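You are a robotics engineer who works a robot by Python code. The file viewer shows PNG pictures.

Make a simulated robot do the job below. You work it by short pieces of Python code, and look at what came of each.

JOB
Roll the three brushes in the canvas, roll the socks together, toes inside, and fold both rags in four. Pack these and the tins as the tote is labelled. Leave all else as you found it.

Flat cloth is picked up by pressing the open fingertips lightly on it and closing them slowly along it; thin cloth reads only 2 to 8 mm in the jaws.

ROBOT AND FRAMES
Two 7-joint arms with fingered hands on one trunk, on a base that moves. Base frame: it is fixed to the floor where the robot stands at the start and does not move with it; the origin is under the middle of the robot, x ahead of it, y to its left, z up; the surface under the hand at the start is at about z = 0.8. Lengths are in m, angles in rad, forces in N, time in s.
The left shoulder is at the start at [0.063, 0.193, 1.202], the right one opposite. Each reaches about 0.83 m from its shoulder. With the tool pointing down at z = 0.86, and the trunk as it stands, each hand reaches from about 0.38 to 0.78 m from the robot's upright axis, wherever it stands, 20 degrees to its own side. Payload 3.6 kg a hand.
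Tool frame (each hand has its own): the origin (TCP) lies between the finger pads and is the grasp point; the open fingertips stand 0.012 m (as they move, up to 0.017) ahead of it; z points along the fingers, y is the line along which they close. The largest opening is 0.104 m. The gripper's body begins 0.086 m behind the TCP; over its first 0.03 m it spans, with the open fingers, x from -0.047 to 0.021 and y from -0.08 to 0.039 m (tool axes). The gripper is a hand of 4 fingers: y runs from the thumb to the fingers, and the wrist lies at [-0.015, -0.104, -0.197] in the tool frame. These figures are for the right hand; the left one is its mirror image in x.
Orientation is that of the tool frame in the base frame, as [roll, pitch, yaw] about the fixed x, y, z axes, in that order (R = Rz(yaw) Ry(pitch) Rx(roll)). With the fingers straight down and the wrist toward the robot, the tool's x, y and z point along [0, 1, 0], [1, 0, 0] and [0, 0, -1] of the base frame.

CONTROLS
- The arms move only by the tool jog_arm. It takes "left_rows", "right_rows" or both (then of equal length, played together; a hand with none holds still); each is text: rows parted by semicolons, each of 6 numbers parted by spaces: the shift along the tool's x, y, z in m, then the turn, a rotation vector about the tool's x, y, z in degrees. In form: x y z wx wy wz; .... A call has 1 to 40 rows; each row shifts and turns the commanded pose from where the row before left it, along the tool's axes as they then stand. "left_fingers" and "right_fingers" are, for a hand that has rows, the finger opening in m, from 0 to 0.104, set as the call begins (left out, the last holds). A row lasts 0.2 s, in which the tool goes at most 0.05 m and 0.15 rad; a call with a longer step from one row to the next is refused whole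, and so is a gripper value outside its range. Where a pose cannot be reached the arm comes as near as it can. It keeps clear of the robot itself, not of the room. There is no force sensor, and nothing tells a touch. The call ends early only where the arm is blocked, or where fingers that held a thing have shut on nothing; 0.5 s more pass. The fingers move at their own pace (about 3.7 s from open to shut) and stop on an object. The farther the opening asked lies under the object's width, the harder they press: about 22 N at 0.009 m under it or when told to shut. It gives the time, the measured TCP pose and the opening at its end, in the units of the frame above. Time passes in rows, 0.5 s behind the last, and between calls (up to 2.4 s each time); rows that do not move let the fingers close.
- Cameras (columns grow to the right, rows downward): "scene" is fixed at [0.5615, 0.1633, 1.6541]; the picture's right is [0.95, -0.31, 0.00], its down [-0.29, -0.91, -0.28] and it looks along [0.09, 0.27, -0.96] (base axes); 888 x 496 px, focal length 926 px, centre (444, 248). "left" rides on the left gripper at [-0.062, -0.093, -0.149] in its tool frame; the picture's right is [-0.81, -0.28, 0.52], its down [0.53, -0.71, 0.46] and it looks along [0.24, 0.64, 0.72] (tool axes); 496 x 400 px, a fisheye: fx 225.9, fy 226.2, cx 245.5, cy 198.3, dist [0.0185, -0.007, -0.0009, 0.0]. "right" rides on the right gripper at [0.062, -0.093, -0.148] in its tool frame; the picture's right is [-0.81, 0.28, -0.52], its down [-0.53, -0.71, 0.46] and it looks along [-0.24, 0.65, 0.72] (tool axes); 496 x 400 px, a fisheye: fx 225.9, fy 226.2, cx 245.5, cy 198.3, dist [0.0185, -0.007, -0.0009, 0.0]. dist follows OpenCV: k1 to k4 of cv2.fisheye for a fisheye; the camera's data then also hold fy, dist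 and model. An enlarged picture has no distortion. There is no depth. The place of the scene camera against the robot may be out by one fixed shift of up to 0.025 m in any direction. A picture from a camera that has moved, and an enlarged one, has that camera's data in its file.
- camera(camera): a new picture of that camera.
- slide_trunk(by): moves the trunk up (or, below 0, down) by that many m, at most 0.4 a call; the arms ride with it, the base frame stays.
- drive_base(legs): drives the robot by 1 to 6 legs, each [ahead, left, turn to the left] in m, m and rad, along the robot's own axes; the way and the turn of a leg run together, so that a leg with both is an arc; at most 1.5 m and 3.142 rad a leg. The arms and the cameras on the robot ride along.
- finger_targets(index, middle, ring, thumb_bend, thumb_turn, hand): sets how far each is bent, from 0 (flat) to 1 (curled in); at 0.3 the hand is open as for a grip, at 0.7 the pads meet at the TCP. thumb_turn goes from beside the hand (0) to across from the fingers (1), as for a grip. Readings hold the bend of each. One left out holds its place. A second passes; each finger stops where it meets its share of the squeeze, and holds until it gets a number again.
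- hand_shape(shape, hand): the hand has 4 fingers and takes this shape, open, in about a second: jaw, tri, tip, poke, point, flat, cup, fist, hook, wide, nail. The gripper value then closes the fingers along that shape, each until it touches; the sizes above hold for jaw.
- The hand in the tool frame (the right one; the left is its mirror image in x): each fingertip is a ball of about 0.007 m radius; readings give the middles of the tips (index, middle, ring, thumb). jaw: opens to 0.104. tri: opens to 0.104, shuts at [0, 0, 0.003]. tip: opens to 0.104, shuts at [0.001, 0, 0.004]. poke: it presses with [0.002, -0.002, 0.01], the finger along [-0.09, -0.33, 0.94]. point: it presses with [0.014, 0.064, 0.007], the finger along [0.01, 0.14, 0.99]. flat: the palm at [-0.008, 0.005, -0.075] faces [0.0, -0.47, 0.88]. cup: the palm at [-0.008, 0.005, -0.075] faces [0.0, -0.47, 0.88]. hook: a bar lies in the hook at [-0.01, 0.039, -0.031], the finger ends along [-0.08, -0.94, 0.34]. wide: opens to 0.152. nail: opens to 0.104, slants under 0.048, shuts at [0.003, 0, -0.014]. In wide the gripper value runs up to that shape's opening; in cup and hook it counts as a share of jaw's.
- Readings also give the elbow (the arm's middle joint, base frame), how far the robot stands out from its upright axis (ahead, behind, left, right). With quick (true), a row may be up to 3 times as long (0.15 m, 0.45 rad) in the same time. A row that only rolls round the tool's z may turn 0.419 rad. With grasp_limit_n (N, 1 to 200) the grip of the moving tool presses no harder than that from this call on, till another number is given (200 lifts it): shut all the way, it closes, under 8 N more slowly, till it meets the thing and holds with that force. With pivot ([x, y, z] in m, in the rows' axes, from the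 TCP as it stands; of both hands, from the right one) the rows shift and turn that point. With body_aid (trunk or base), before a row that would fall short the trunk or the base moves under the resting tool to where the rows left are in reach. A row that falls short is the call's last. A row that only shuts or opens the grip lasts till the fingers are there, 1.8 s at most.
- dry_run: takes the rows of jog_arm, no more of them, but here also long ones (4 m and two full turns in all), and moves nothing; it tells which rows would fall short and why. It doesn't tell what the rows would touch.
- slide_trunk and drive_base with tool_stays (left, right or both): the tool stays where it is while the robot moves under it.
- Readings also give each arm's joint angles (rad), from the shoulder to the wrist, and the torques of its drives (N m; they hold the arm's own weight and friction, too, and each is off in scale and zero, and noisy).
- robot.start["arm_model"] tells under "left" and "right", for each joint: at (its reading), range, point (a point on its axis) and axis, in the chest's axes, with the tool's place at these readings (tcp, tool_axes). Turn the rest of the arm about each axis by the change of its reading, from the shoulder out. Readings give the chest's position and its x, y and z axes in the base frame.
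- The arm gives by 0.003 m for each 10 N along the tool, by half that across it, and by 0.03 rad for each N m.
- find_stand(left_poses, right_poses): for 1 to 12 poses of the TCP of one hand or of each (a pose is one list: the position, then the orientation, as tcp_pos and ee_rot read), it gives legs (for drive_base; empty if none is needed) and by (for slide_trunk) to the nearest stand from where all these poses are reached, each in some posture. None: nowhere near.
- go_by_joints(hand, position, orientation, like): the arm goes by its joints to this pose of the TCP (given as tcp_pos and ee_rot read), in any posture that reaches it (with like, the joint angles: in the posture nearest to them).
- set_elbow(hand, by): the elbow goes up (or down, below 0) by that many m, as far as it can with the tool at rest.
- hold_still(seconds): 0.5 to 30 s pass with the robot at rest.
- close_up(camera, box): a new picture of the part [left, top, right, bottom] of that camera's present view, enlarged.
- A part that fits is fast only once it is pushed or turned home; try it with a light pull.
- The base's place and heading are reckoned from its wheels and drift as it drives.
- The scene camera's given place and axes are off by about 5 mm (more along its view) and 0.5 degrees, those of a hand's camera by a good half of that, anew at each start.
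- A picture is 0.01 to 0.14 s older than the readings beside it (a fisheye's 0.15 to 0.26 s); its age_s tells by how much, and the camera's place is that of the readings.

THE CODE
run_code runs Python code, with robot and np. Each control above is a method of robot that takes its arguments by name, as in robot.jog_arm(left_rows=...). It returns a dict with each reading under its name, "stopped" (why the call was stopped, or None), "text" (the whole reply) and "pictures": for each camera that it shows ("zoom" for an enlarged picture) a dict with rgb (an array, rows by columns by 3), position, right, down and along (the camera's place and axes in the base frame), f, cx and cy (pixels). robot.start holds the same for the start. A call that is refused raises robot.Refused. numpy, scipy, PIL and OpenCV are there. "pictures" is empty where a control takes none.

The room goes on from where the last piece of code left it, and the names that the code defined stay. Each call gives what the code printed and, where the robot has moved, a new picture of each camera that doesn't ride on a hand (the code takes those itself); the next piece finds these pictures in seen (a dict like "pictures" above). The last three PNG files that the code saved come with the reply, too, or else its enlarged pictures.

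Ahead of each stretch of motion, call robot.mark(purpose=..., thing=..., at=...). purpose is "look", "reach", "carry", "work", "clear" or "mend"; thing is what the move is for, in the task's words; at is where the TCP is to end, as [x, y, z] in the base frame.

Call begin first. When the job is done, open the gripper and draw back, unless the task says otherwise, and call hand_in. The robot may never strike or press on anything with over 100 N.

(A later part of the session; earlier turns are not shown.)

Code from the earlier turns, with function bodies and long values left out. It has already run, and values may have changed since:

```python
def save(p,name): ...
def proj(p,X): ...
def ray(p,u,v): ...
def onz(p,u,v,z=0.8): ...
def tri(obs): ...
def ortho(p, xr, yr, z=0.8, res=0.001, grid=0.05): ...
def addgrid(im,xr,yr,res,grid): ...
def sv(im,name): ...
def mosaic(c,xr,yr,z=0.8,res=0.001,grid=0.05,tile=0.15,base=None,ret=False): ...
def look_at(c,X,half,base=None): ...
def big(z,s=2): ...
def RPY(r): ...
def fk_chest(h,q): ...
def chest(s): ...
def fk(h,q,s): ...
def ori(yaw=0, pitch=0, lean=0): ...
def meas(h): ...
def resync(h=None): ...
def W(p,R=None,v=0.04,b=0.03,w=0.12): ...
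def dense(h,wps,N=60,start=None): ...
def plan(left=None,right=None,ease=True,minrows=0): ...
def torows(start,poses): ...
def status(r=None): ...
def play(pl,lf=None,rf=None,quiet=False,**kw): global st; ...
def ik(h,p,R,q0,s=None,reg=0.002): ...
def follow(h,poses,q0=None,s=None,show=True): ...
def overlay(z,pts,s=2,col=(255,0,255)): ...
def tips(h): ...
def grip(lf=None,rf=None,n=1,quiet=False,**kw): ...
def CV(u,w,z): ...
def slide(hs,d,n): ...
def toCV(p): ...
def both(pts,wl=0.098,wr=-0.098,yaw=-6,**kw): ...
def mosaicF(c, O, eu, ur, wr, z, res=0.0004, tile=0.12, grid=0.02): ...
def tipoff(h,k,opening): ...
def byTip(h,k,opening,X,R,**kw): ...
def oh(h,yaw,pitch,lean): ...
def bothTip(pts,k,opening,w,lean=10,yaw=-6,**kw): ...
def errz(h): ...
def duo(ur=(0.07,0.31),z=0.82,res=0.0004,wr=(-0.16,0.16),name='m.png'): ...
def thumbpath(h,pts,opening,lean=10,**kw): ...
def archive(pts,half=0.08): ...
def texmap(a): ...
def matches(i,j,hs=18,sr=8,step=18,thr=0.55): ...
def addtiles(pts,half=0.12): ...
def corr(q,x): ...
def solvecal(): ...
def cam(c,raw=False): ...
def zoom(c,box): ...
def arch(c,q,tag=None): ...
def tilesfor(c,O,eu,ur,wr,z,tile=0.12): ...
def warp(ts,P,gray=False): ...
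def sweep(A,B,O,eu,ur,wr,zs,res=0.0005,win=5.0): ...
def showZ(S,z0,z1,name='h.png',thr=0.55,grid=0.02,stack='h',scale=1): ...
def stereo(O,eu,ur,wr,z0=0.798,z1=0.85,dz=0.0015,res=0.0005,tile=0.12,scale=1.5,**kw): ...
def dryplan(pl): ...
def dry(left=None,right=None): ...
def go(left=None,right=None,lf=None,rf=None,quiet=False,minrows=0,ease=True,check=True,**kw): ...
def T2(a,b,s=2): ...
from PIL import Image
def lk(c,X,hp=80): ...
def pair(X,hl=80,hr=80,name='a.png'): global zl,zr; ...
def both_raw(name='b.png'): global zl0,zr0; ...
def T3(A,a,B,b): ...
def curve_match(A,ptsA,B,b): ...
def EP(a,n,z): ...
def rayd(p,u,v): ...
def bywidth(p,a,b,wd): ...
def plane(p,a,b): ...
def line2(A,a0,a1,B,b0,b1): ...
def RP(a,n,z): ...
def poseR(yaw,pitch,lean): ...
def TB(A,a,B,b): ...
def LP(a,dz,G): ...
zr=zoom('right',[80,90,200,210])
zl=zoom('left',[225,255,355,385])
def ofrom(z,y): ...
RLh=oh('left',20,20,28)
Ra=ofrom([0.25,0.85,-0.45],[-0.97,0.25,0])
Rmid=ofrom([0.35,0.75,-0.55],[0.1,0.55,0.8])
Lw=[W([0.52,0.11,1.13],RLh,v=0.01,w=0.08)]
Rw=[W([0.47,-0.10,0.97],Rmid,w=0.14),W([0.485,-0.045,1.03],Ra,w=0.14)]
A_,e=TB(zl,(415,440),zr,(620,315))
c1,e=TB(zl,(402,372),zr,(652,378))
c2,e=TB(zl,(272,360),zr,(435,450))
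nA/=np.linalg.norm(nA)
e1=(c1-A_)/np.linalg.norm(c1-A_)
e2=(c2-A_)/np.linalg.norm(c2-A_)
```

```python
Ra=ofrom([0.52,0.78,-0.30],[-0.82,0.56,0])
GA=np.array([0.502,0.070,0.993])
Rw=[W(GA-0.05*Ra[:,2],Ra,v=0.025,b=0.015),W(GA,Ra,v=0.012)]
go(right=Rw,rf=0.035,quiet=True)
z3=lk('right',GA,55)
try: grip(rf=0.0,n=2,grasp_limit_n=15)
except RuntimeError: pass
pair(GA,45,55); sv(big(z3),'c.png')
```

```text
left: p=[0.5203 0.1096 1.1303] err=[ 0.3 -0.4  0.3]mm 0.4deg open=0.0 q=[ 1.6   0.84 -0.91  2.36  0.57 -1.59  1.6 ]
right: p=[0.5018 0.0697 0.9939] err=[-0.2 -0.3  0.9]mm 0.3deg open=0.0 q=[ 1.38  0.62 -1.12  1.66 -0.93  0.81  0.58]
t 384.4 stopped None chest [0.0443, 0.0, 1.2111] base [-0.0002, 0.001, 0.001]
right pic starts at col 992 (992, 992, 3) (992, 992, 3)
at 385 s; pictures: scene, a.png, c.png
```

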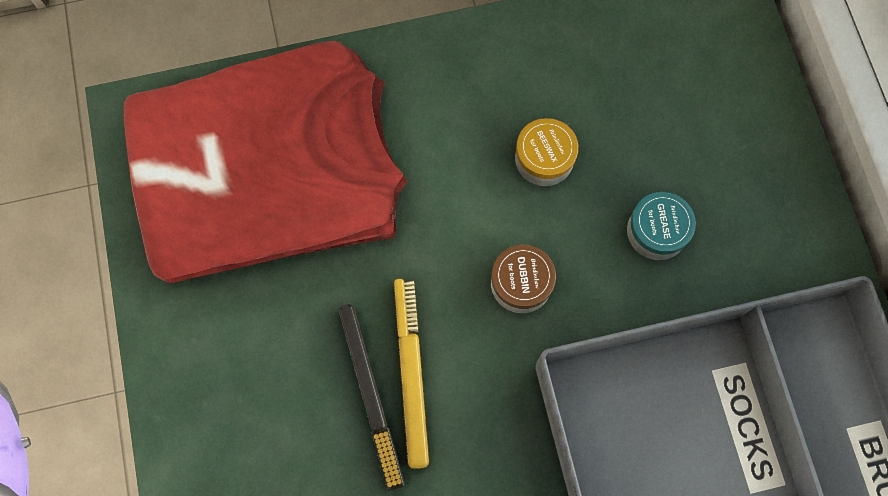

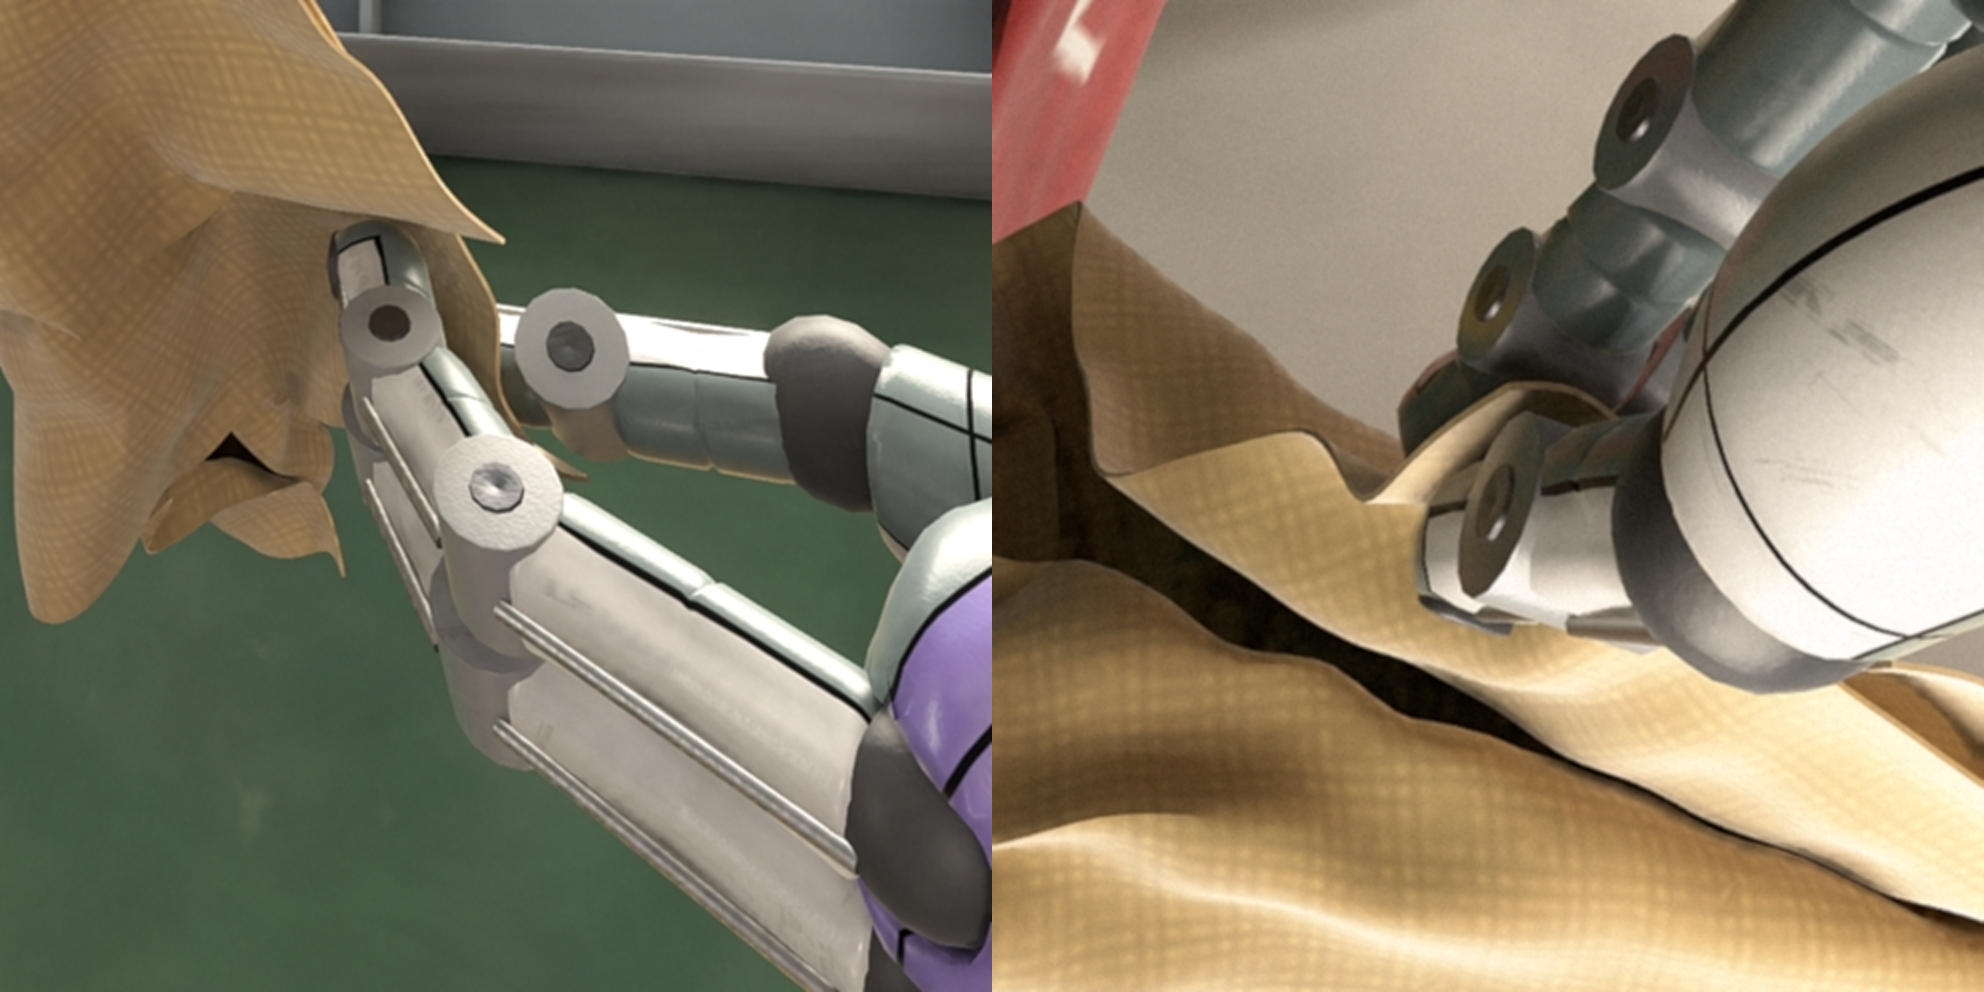

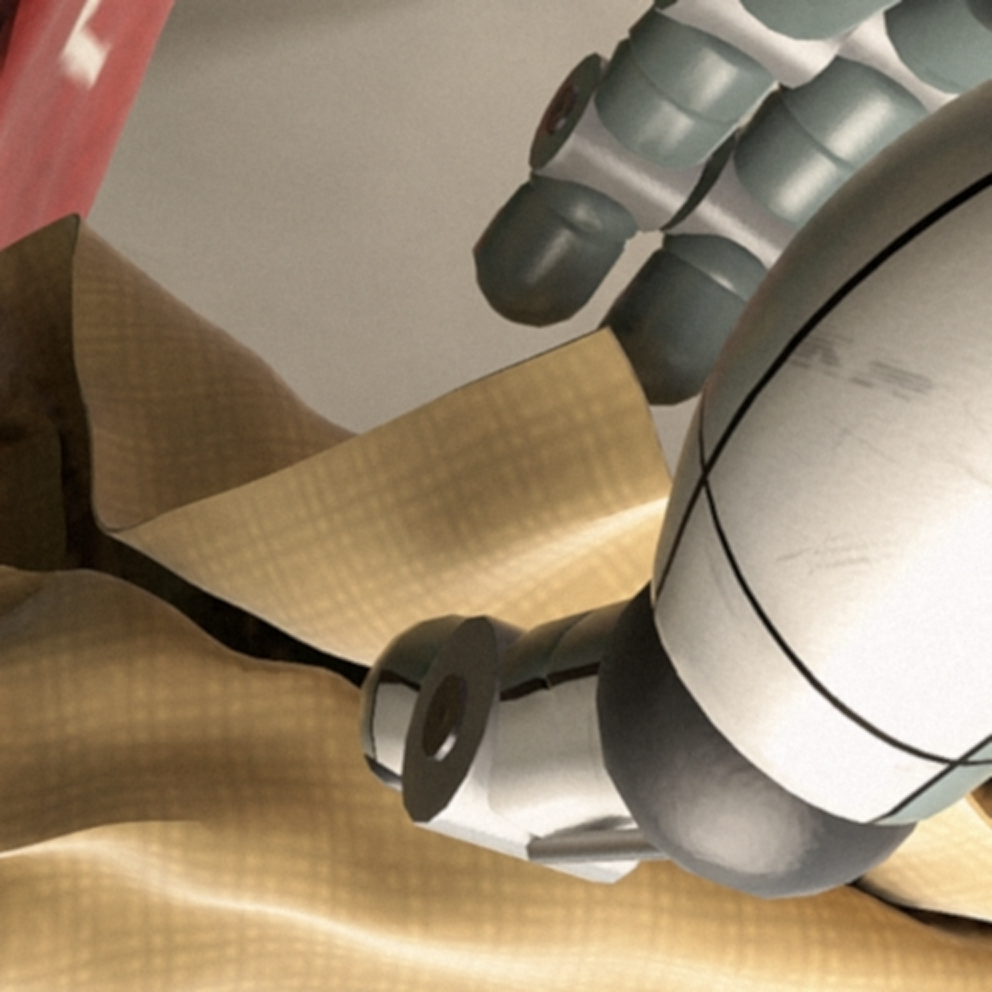

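```python
Rn=oh('right',0,25,40)
Rmid=ofrom([0.45,0.70,-0.55],[0.0,0.62,0.78])
Rw=[W([0.505,0.03,1.06],ofrom([0.5,0.75,-0.42],[-0.6,0.65,0.45]),v=0.02,w=0.13),W([0.51,0.0,1.15],Rmid,v=0.02,w=0.13),W([0.51,-0.01,1.21],Rn,v=0.02,w=0.13)]
Lw=[W([0.50,0.19,1.13],oh('left',10,20,35),v=0.02),W([0.48,0.20,1.0],oh('left',-10,20,45),v=0.025)]
print(dry(Lw,Rw))
grip(lf=0.035,n=1,quiet=True,grasp_limit_n=15)
try: go(left=Lw,right=Rw,lf=0.045)
except RuntimeError: pass
st=robot.hold_still(seconds=1.0)
both_raw()
```

```text
True
left: p=[0.4798 0.2001 1.0007] err=[-0.2  0.1  0.7]mm 0.2deg open=0.042 q=[ 0.93  1.41 -0.8   2.    2.39 -0.28 -0.37]
right: p=[ 0.509  -0.0098  1.2112] err=[-1.   0.2  1.2]mm 0.1deg open=0.0 q=[ 2.64  0.88 -1.95  2.26  0.69 -0.71  2.09]
t 392.2 stopped None chest [0.0439, 0.0, 1.212] base [-0.0002, 0.001, 0.001]
at 394 s; pictures: scene, b.png
```

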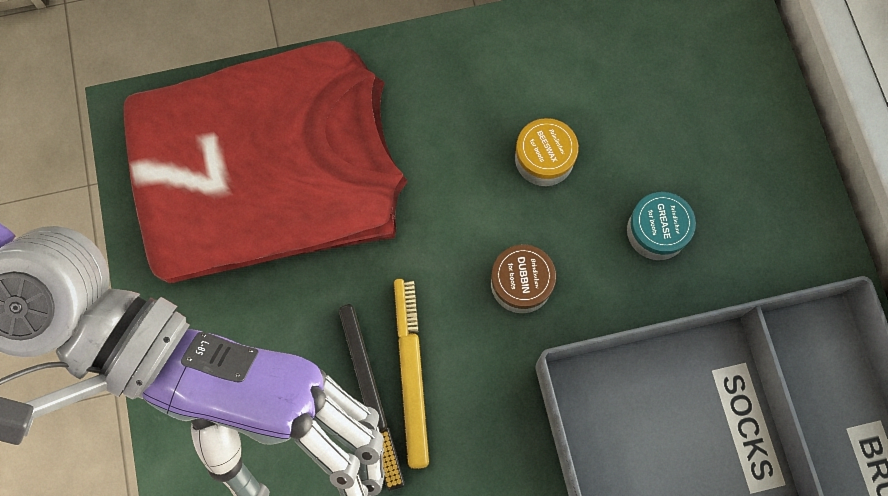

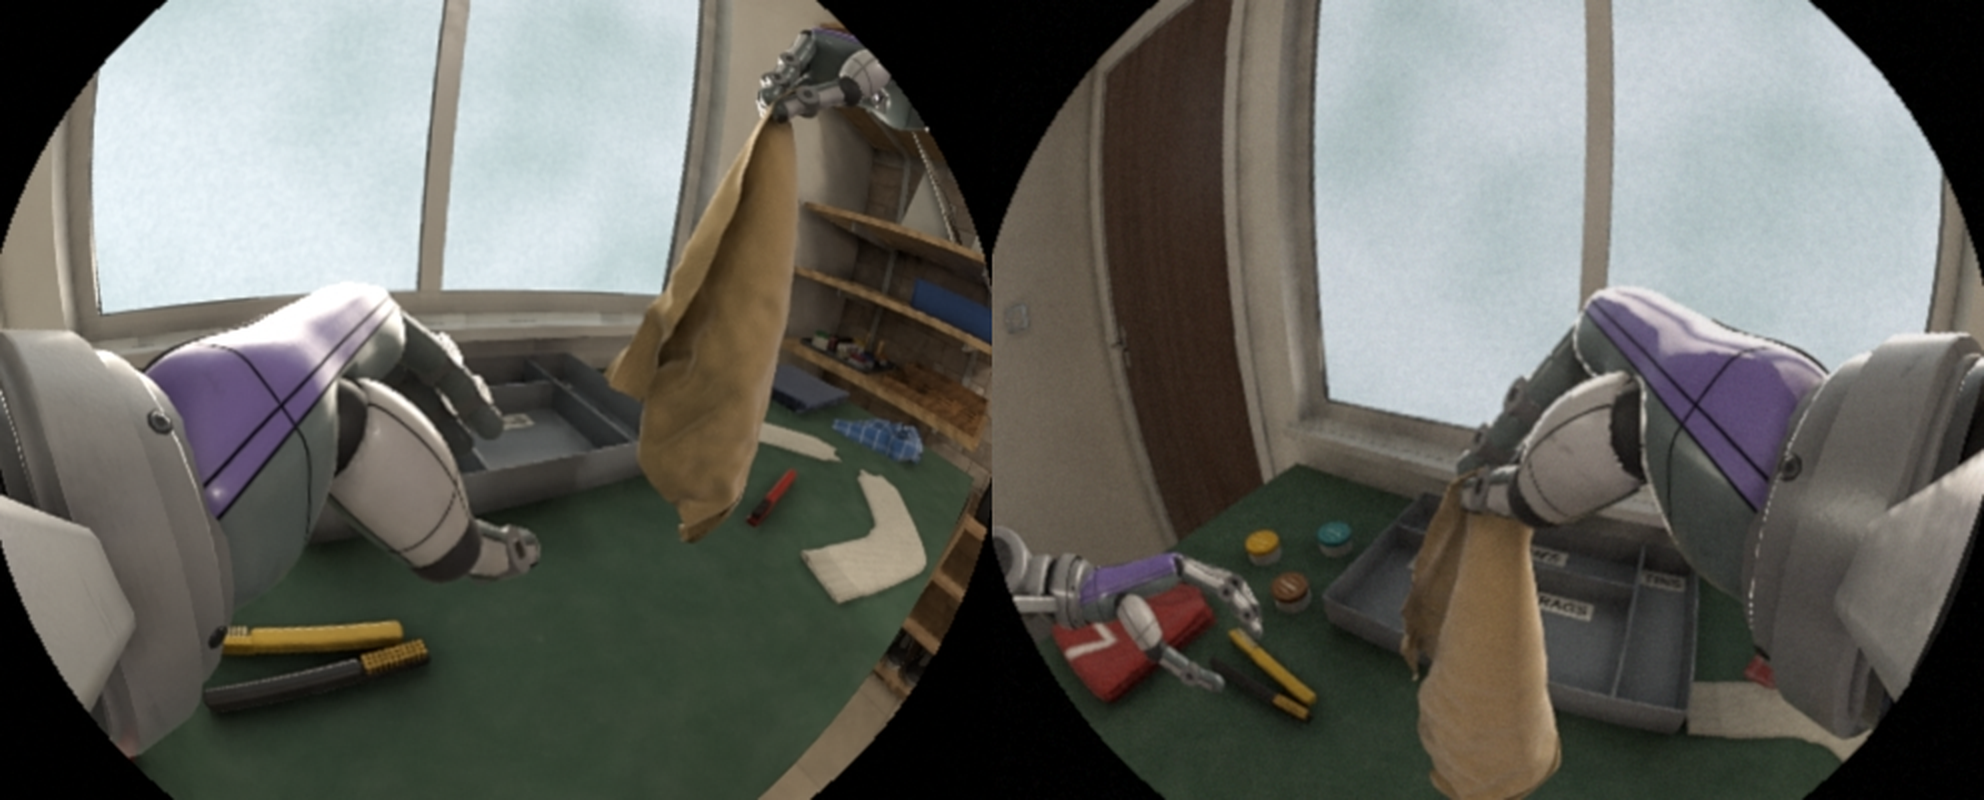

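```python
zl=zoom('left',[285,135,395,245]); zr=zoom('right',[175,275,255,355])
Image.fromarray(np.hstack([np.array(big(zl)),np.array(big(zr))]).astype(np.uint8)).save('a.png')
z3=zoom('left',[305,195,395,285]); sv(big(z3),'c.png')
```

```text
at 397 s; pictures: a.png, c.png
```

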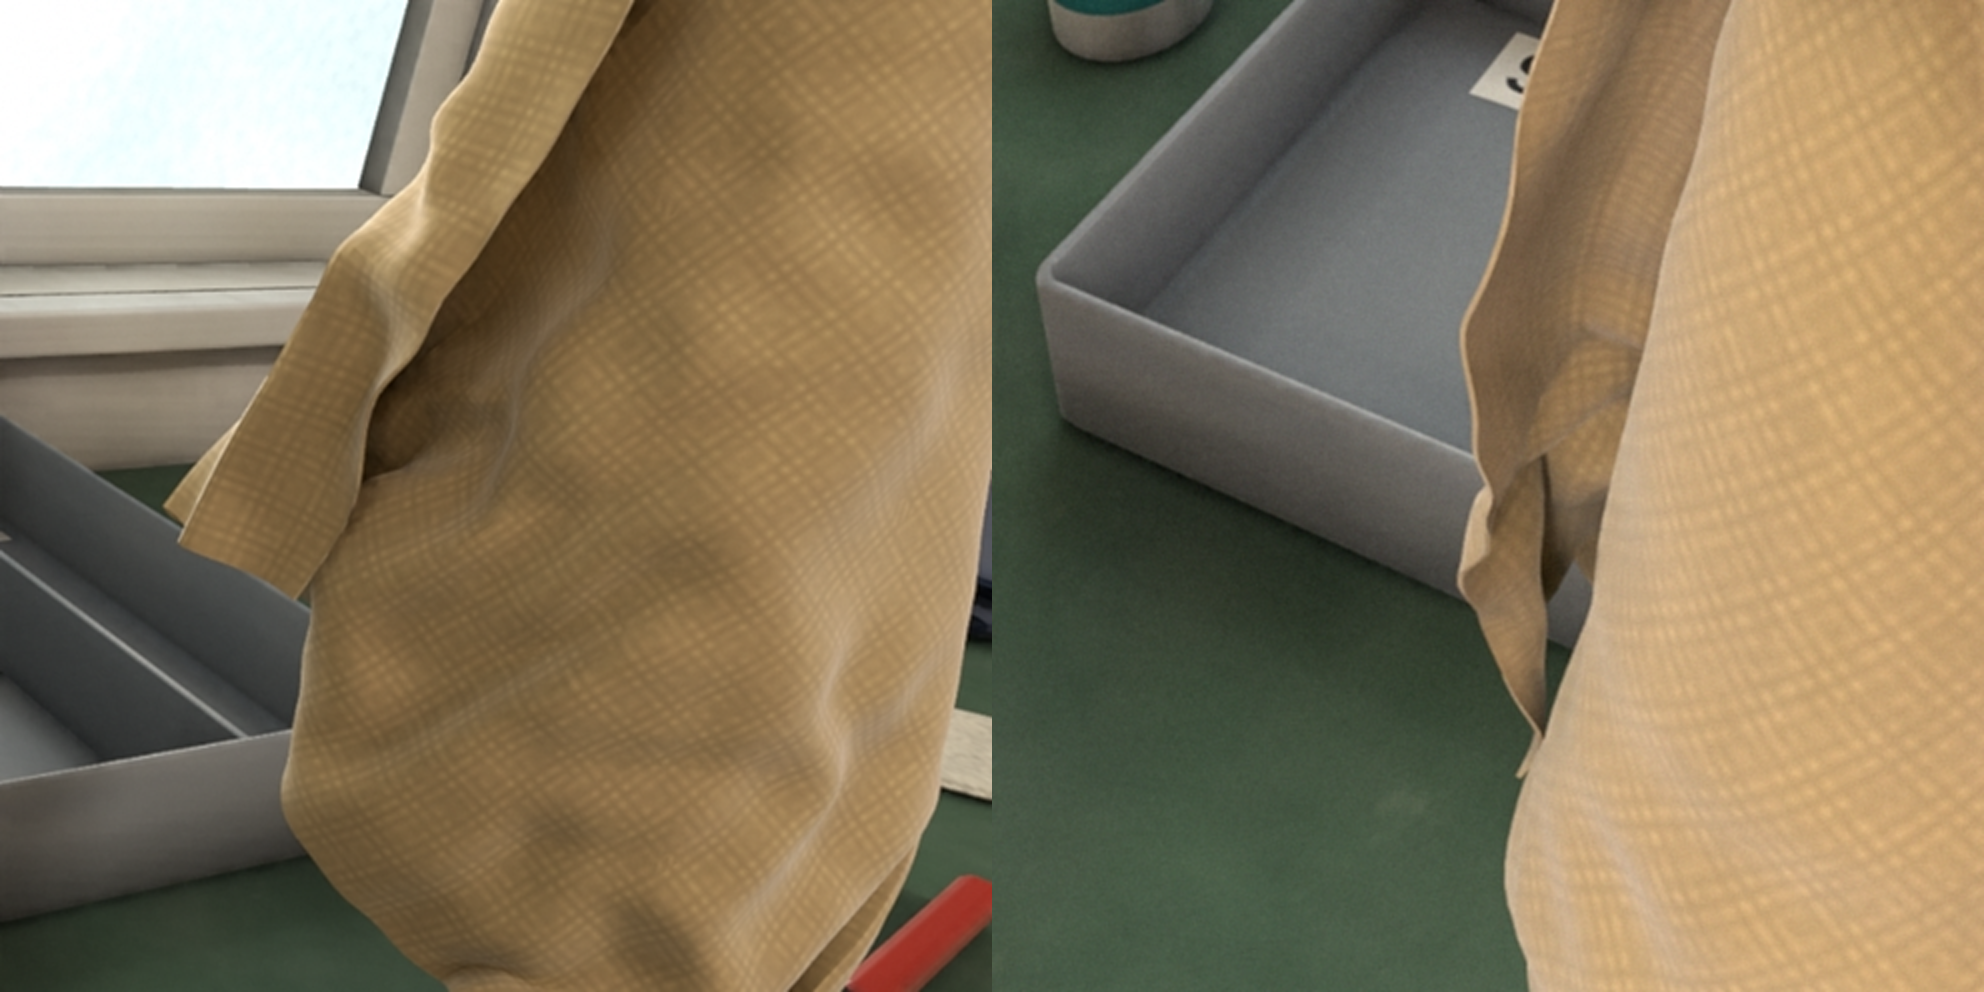

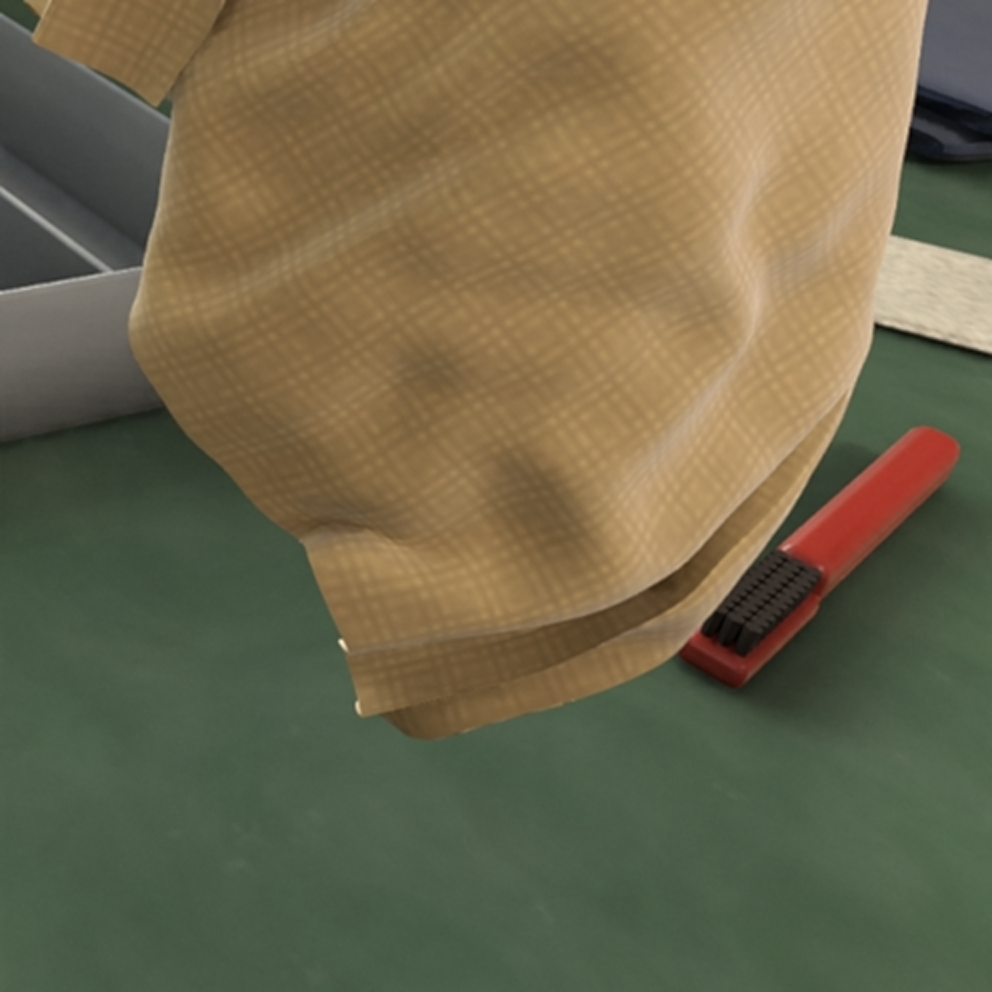

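```python
for a,b,n in [((302,597),(530,777),'B'),((180,542),(470,585),'crease end'),((165,510),(490,490),'t'),((180,542),(490,490),'alt'),((165,510),(470,585),'alt2'),((365,410),(472,335),'edge'),((348,520),(487,480),'edge2'),((302,597),(470,585),'B alt'),((180,542),(530,777),'alt3')]:
    print(n,TB(zl,a,zr,b))
print(meas('right')[0])
pair(np.array([0.53,0.045,0.97]),35,30)
```

```text
B (array([0.5318, 0.043 , 0.9882]), array([0.0006, 0.0006]))
crease end (array([0.5493, 0.0618, 0.9961]), array([0.0026, 0.0026]))
t (array([0.5578, 0.0621, 1.0021]), array([0.0059, 0.0059]))
alt (array([0.556 , 0.0616, 0.9991]), array([0.0092, 0.0092]))
alt2 (array([0.5508, 0.0624, 0.9994]), array([0.0006, 0.0006]))
edge (array([0.5388, 0.0541, 1.0408]), array([0.0194, 0.0194]))
edge2 (array([0.5358, 0.0518, 1.0181]), array([0.0168, 0.0168]))
B alt (array([0.5349, 0.0553, 1.    ]), array([0.0132, 0.0132]))
alt3 (array([0.5452, 0.05  , 0.9854]), array([0.0107, 0.0107]))
[ 0.5094 -0.0101  1.2107]
right pic starts at col 992 (992, 992, 3) (992, 992, 3)
at 400 s; pictures: a.png
```

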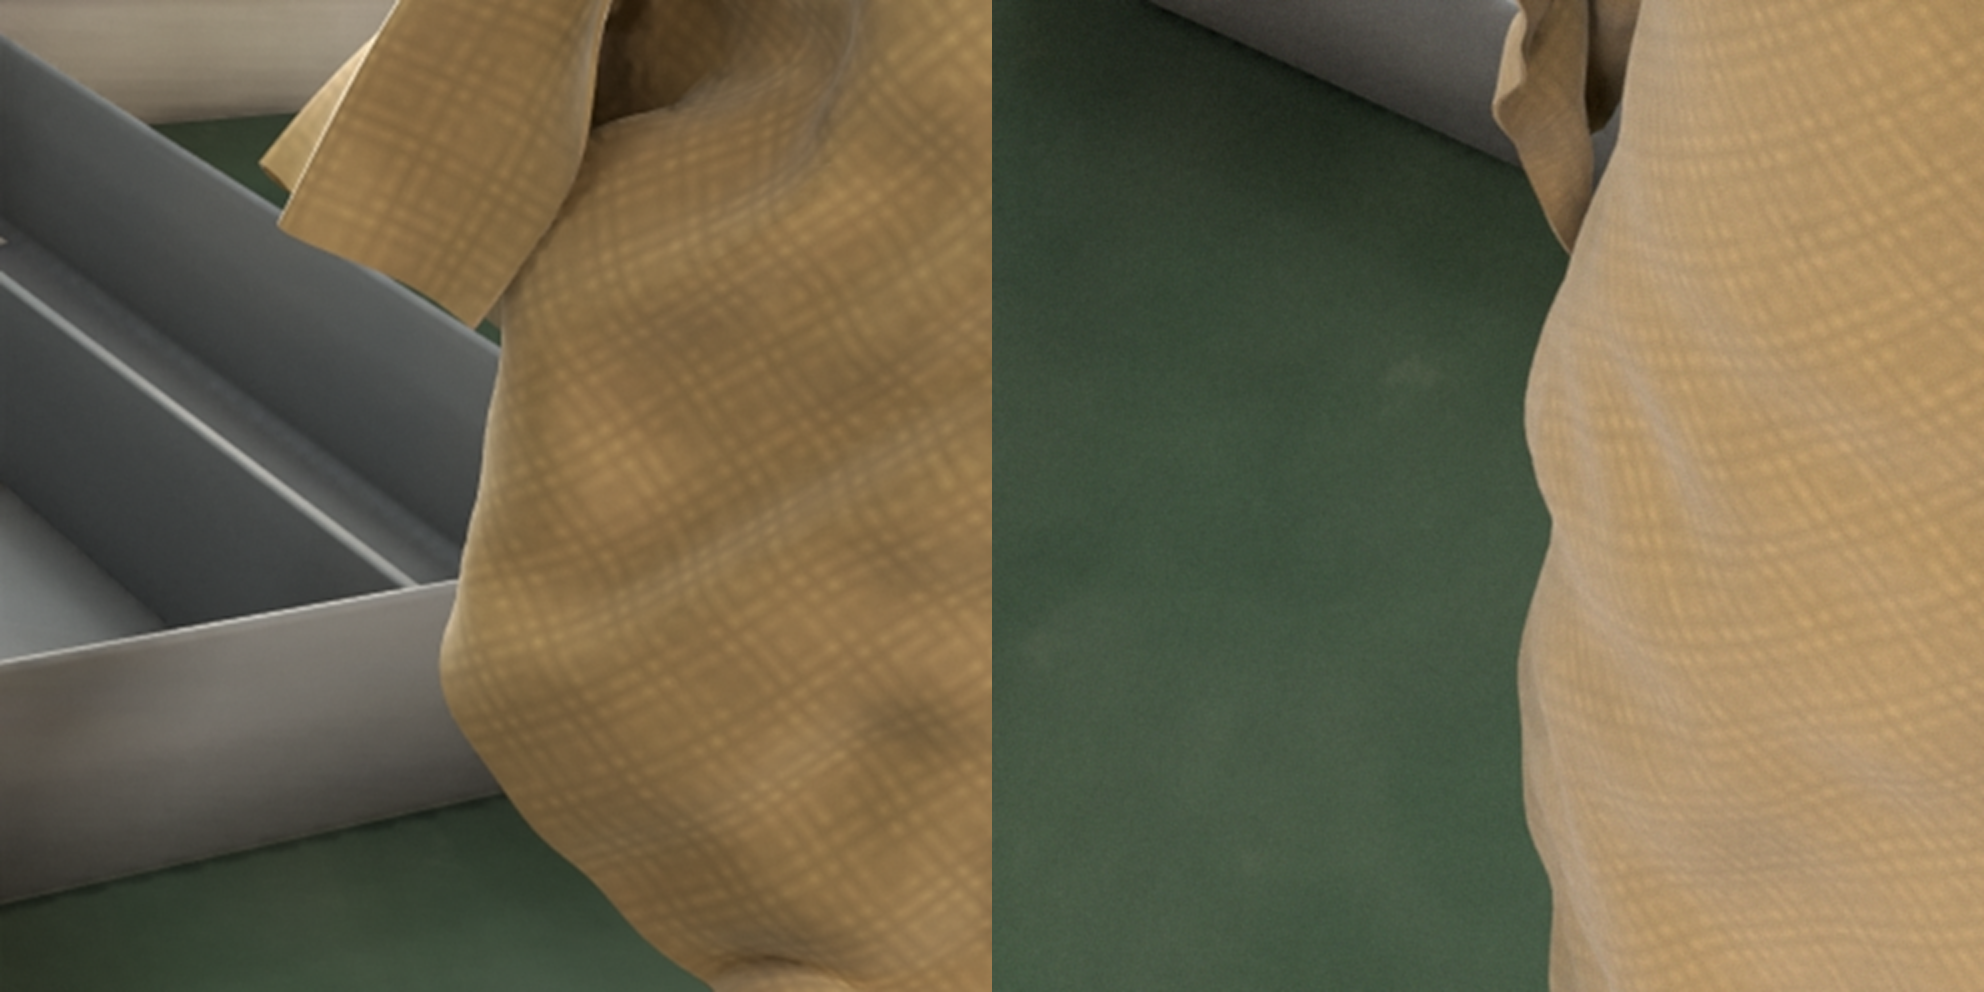

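```python
zl=zoom('left',[290,105,390,205]); zr=zoom('right',[175,262,255,342])
Image.fromarray(np.hstack([np.array(big(zl)),np.array(big(zr))]).astype(np.uint8)).save('a.png')
```

```text
at 401 s; pictures: a.png
```

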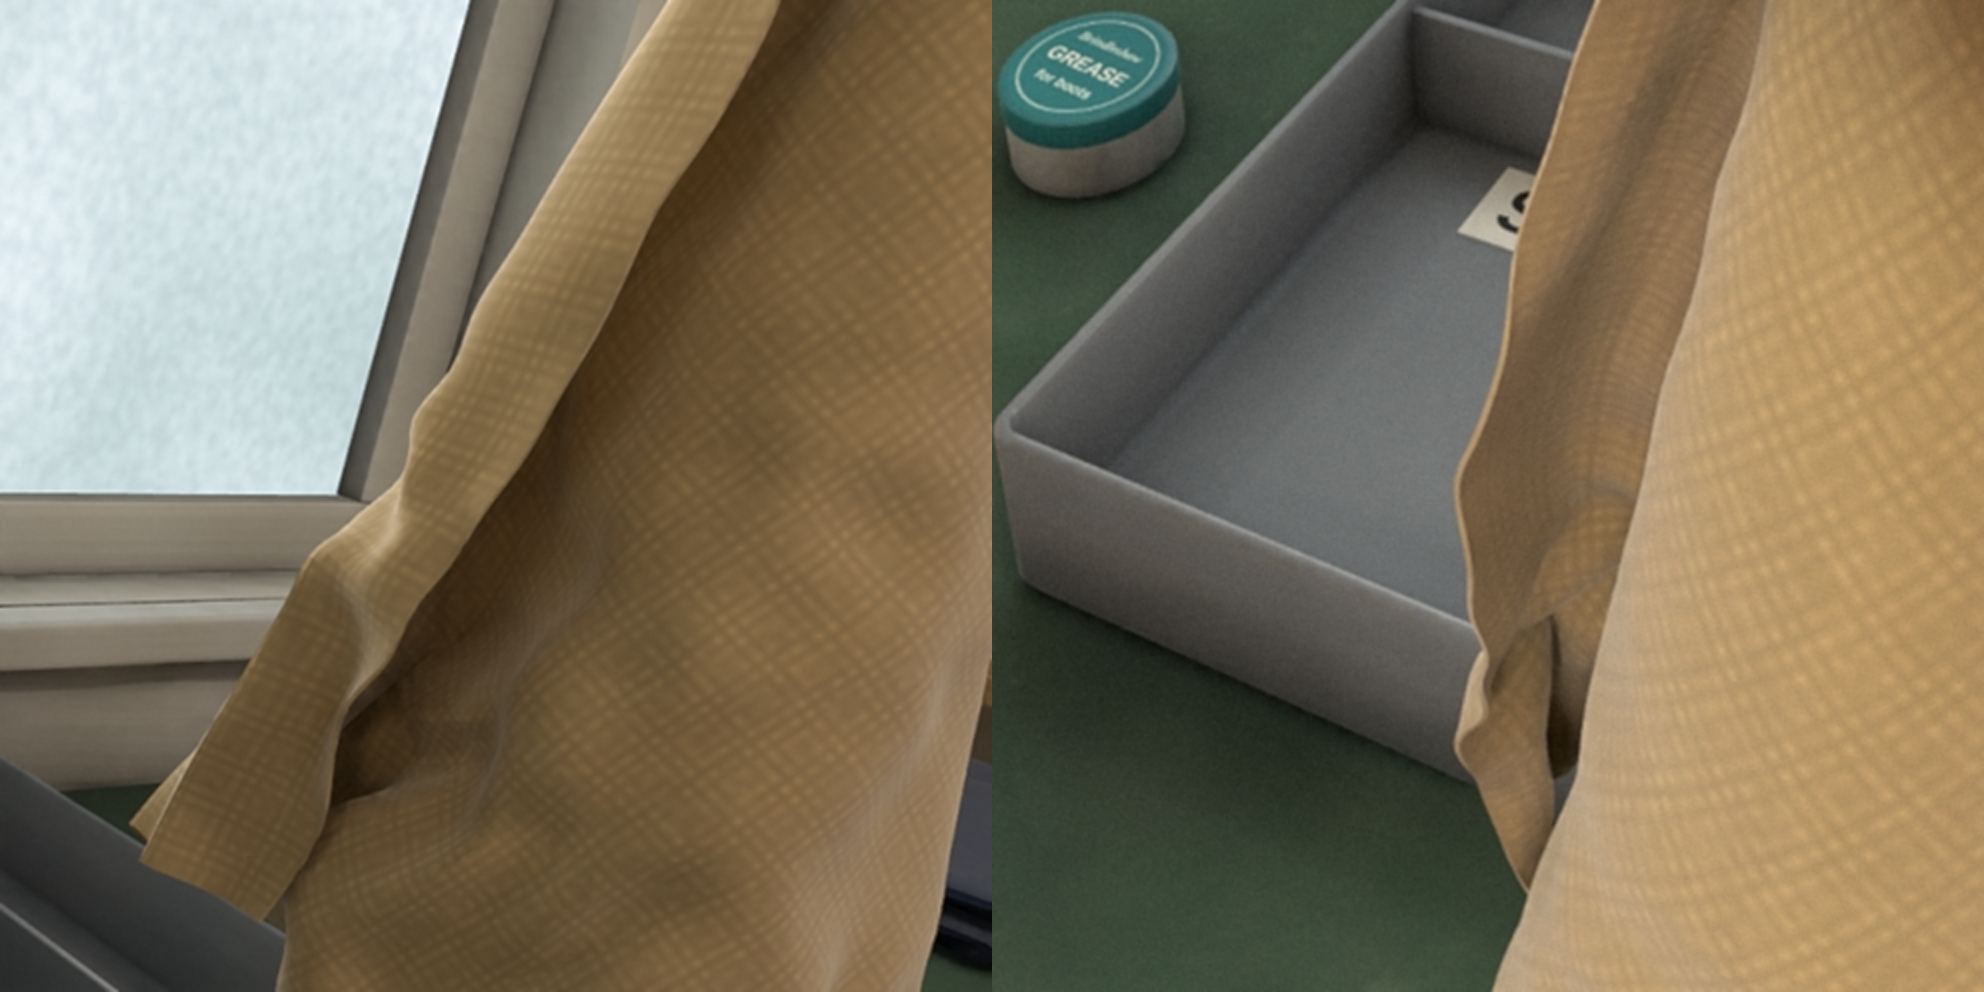

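```python
for a,b in [((655,215),(465,480)),((415,415),(465,480)),((312,555),(490,650)),((410,620),(490,650)),((345,705),(465,745)),((312,555),(465,745)),((140,860),(465,745)),((262,920),(535,890))]:
    print(a,b,TB(zl,a,zr,b))
def cm(A,ptsA,B,b):
    best=None; P=np.array(ptsA,float)
    for i in range(len(P)-1):
        for s_ in np.linspace(0,1,25):
            a=P[i]*(1-s_)+P[i+1]*s_
            X,e=tri([(A,a[0]/2,a[1]/2),(B,b[0]/2,b[1]/2)])
            if best is None or e.sum()<best[0]: best=(round(float(e.sum()),4),np.round(X,4),np.round(a))
    return best
Rb_=[(778,0),(720,115),(655,215),(600,335),(500,490),(410,620),(345,705),(330,790),(320,840),(262,920)]
Lb_=[(668,0),(580,140),(480,305),(415,415),(400,480),(312,555),(230,690),(140,860)]
for b in [(560,130),(520,270),(500,390),(465,480),(480,590),(490,650),(465,745)]:
    print(b,cm(zl,Rb_,zr,b),cm(zl,Lb_,zr,b))
```

```text
(655, 215) (465, 480) (array([0.5107, 0.0337, 1.1101]), array([0.0005, 0.0005]))
(415, 415) (465, 480) (array([0.5322, 0.0465, 1.0792]), array([0.0021, 0.0021]))
(312, 555) (490, 650) (array([0.5375, 0.0476, 1.0508]), array([0.0039, 0.0039]))
(410, 620) (490, 650) (array([0.5282, 0.0427, 1.0495]), array([0.0052, 0.0052]))
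(345, 705) (465, 745) (array([0.5291, 0.0479, 1.0326]), array([0.0023, 0.0023]))
(312, 555) (465, 745) (array([0.5312, 0.0488, 1.0487]), array([0.009, 0.009]))
(140, 860) (465, 745) (array([0.5518, 0.0618, 0.9961]), array([0.0024, 0.0024]))
(262, 920) (535, 890) (array([0.5379, 0.0438, 0.9889]), array([0.0038, 0.0038]))
(560, 130) (0.0188, array([0.5173, 0.0219, 1.1458]), array([778.,   0.])) (0.0104, array([0.5269, 0.0272, 1.1418]), array([668.,   0.]))
(520, 270) (0.0058, array([0.5107, 0.0249, 1.1402]), array([778.,   0.])) (0.0002, array([0.5219, 0.0313, 1.1319]), array([642.,  41.]))
(500, 390) (0.0002, array([0.5085, 0.0273, 1.1288]), array([742.,  72.])) (0.0002, array([0.5266, 0.0375, 1.1068]), array([530., 222.]))
(465, 480) (0.0002, array([0.5098, 0.0332, 1.1121]), array([666., 198.])) (0.0, array([0.5286, 0.0444, 1.0872]), array([450., 355.]))
(480, 590) (0.0, array([0.5132, 0.0343, 1.0902]), array([588., 354.])) (0.0, array([0.5398, 0.0499, 1.0523]), array([309., 561.]))
(490, 650) (0.0002, array([0.5171, 0.0358, 1.075 ]), array([525., 451.])) (0.0, array([0.5451, 0.0521, 1.0333]), array([247., 662.]))
(465, 745) (0.0, array([0.5226, 0.0437, 1.0471]), array([410., 620.])) (0.0, array([0.548 , 0.0592, 1.0065]), array([170., 803.]))
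at 401 s; pictures: none, as the robot has not moved
```

```python
Rn=oh('right',25,25,40)
RLb=oh('left',-28,0,80)
robot.mark(purpose='mend',thing='canvas corner',at=[0.52,0.06,1.015])
Lw=[W([0.545,0.135,1.025],RLb,v=0.015,w=0.1)]
Rw=[W([0.51,-0.01,1.21],Rn,w=0.06)]
try: go(left=Lw,right=Rw,lf=0.04)
except RuntimeError: pass
st=robot.hold_still(seconds=2.0)
pair(np.array([0.52,0.06,1.02]),55,40)
```

```text
left: p=[0.5454 0.1349 1.025 ] err=[ 0.4 -0.1  0. ]mm 0.3deg open=0.0399 q=[ 1.32  0.77 -0.84  1.16  2.48 -1.19 -0.08]
right: p=[ 0.5096 -0.0099  1.2111] err=[-0.4  0.1  1.1]mm 0.2deg open=0.0 q=[ 2.54  0.93 -1.92  1.98  1.93 -0.26  0.61]
t 403.7 stopped None chest [0.0441, 0.0001, 1.2114] base [-0.0002, 0.001, 0.001]
right pic starts at col 992 (992, 992, 3) (992, 992, 3)
at 406 s; pictures: scene, a.png
```

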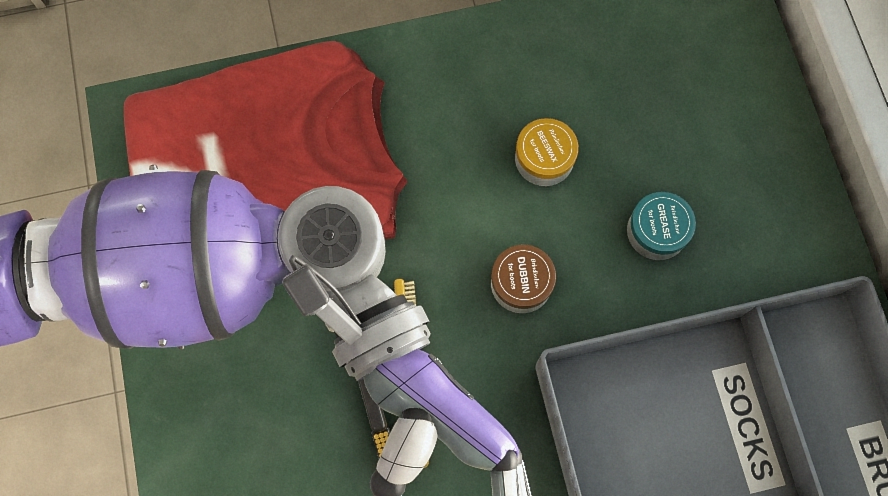

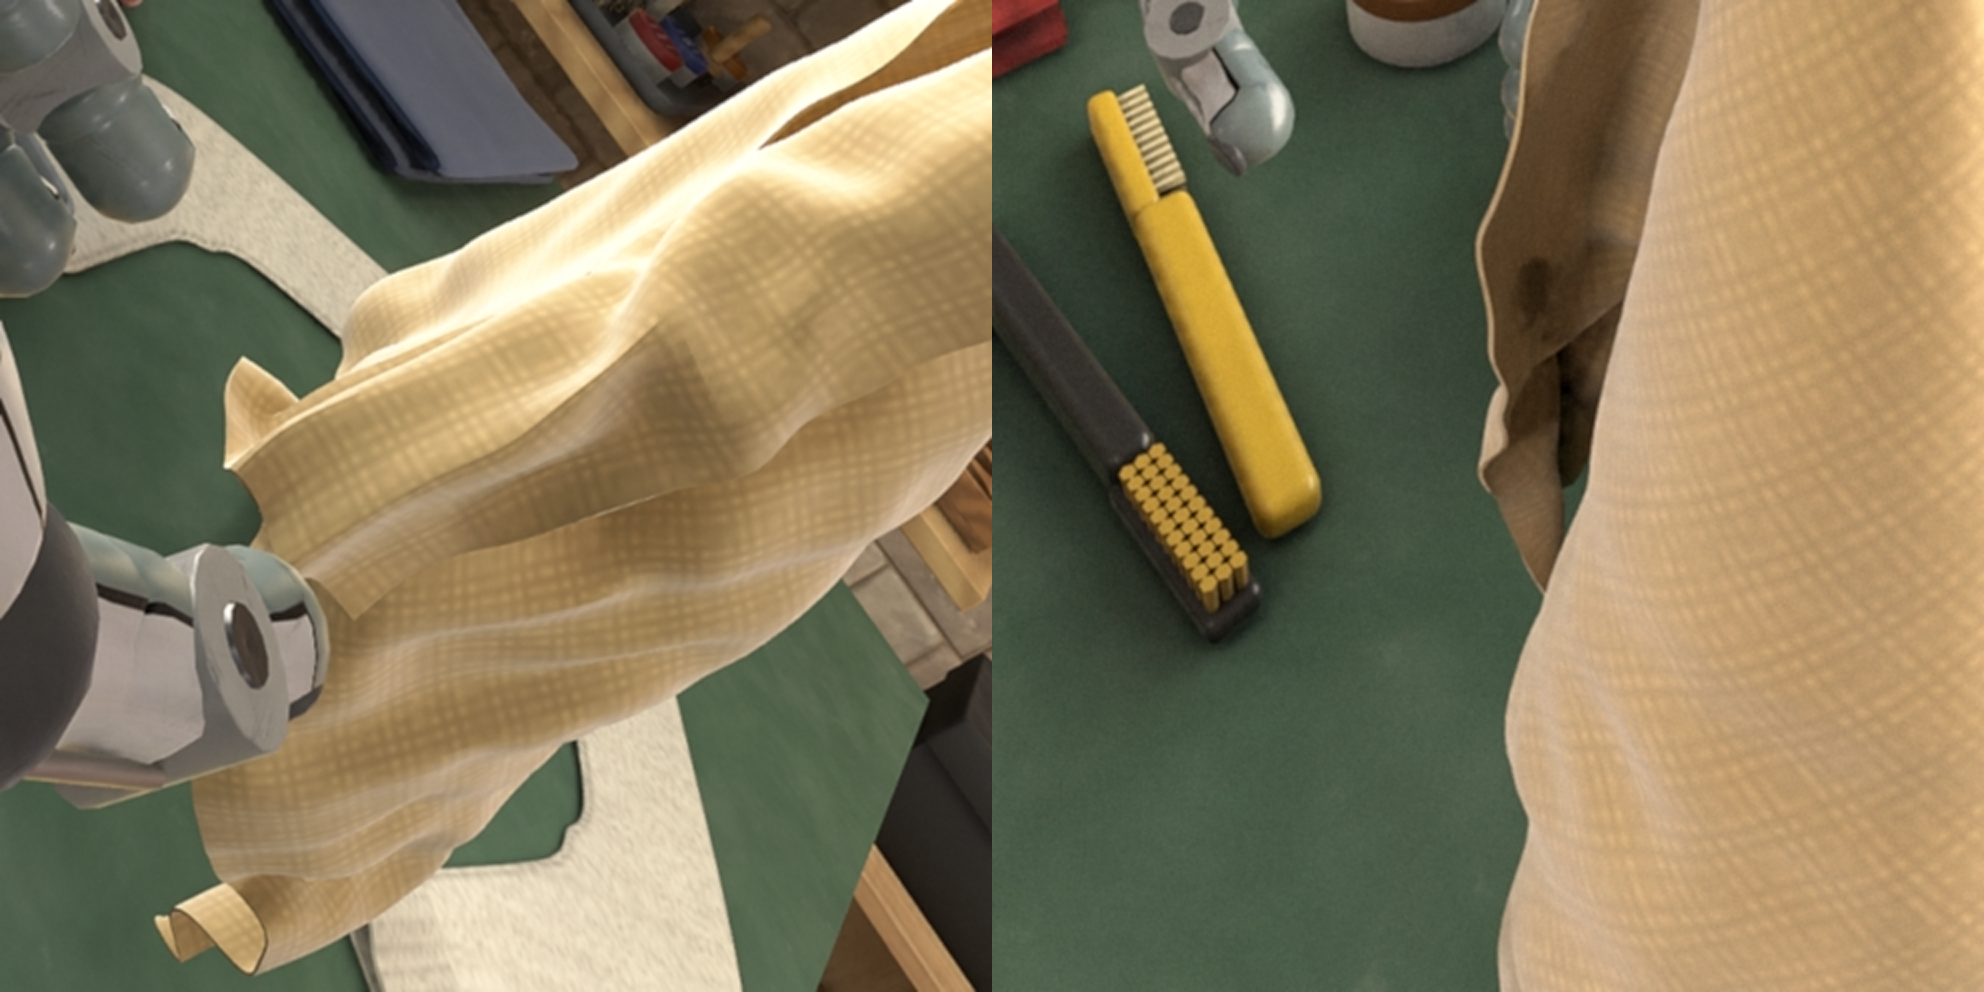

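```python
import inspect
status()
pair(np.array([0.515,0.07,1.0]),70,70)
```

```text
left: p=[0.5458 0.1349 1.0252] err=[ 0.8 -0.1  0.2]mm 0.4deg open=0.0399 q=[ 1.32  0.77 -0.85  1.16  2.49 -1.19 -0.08]
right: p=[ 0.5096 -0.01    1.211 ] err=[-0.4  0.   1. ]mm 0.2deg open=0.0 q=[ 2.54  0.93 -1.92  1.99  1.93 -0.26  0.61]
t 405.8 stopped None chest [0.0442, -0.0, 1.2114] base [-0.0002, 0.001, 0.001]
right pic starts at col 992 (992, 992, 3) (992, 992, 3)
at 407 s; pictures: a.png
```

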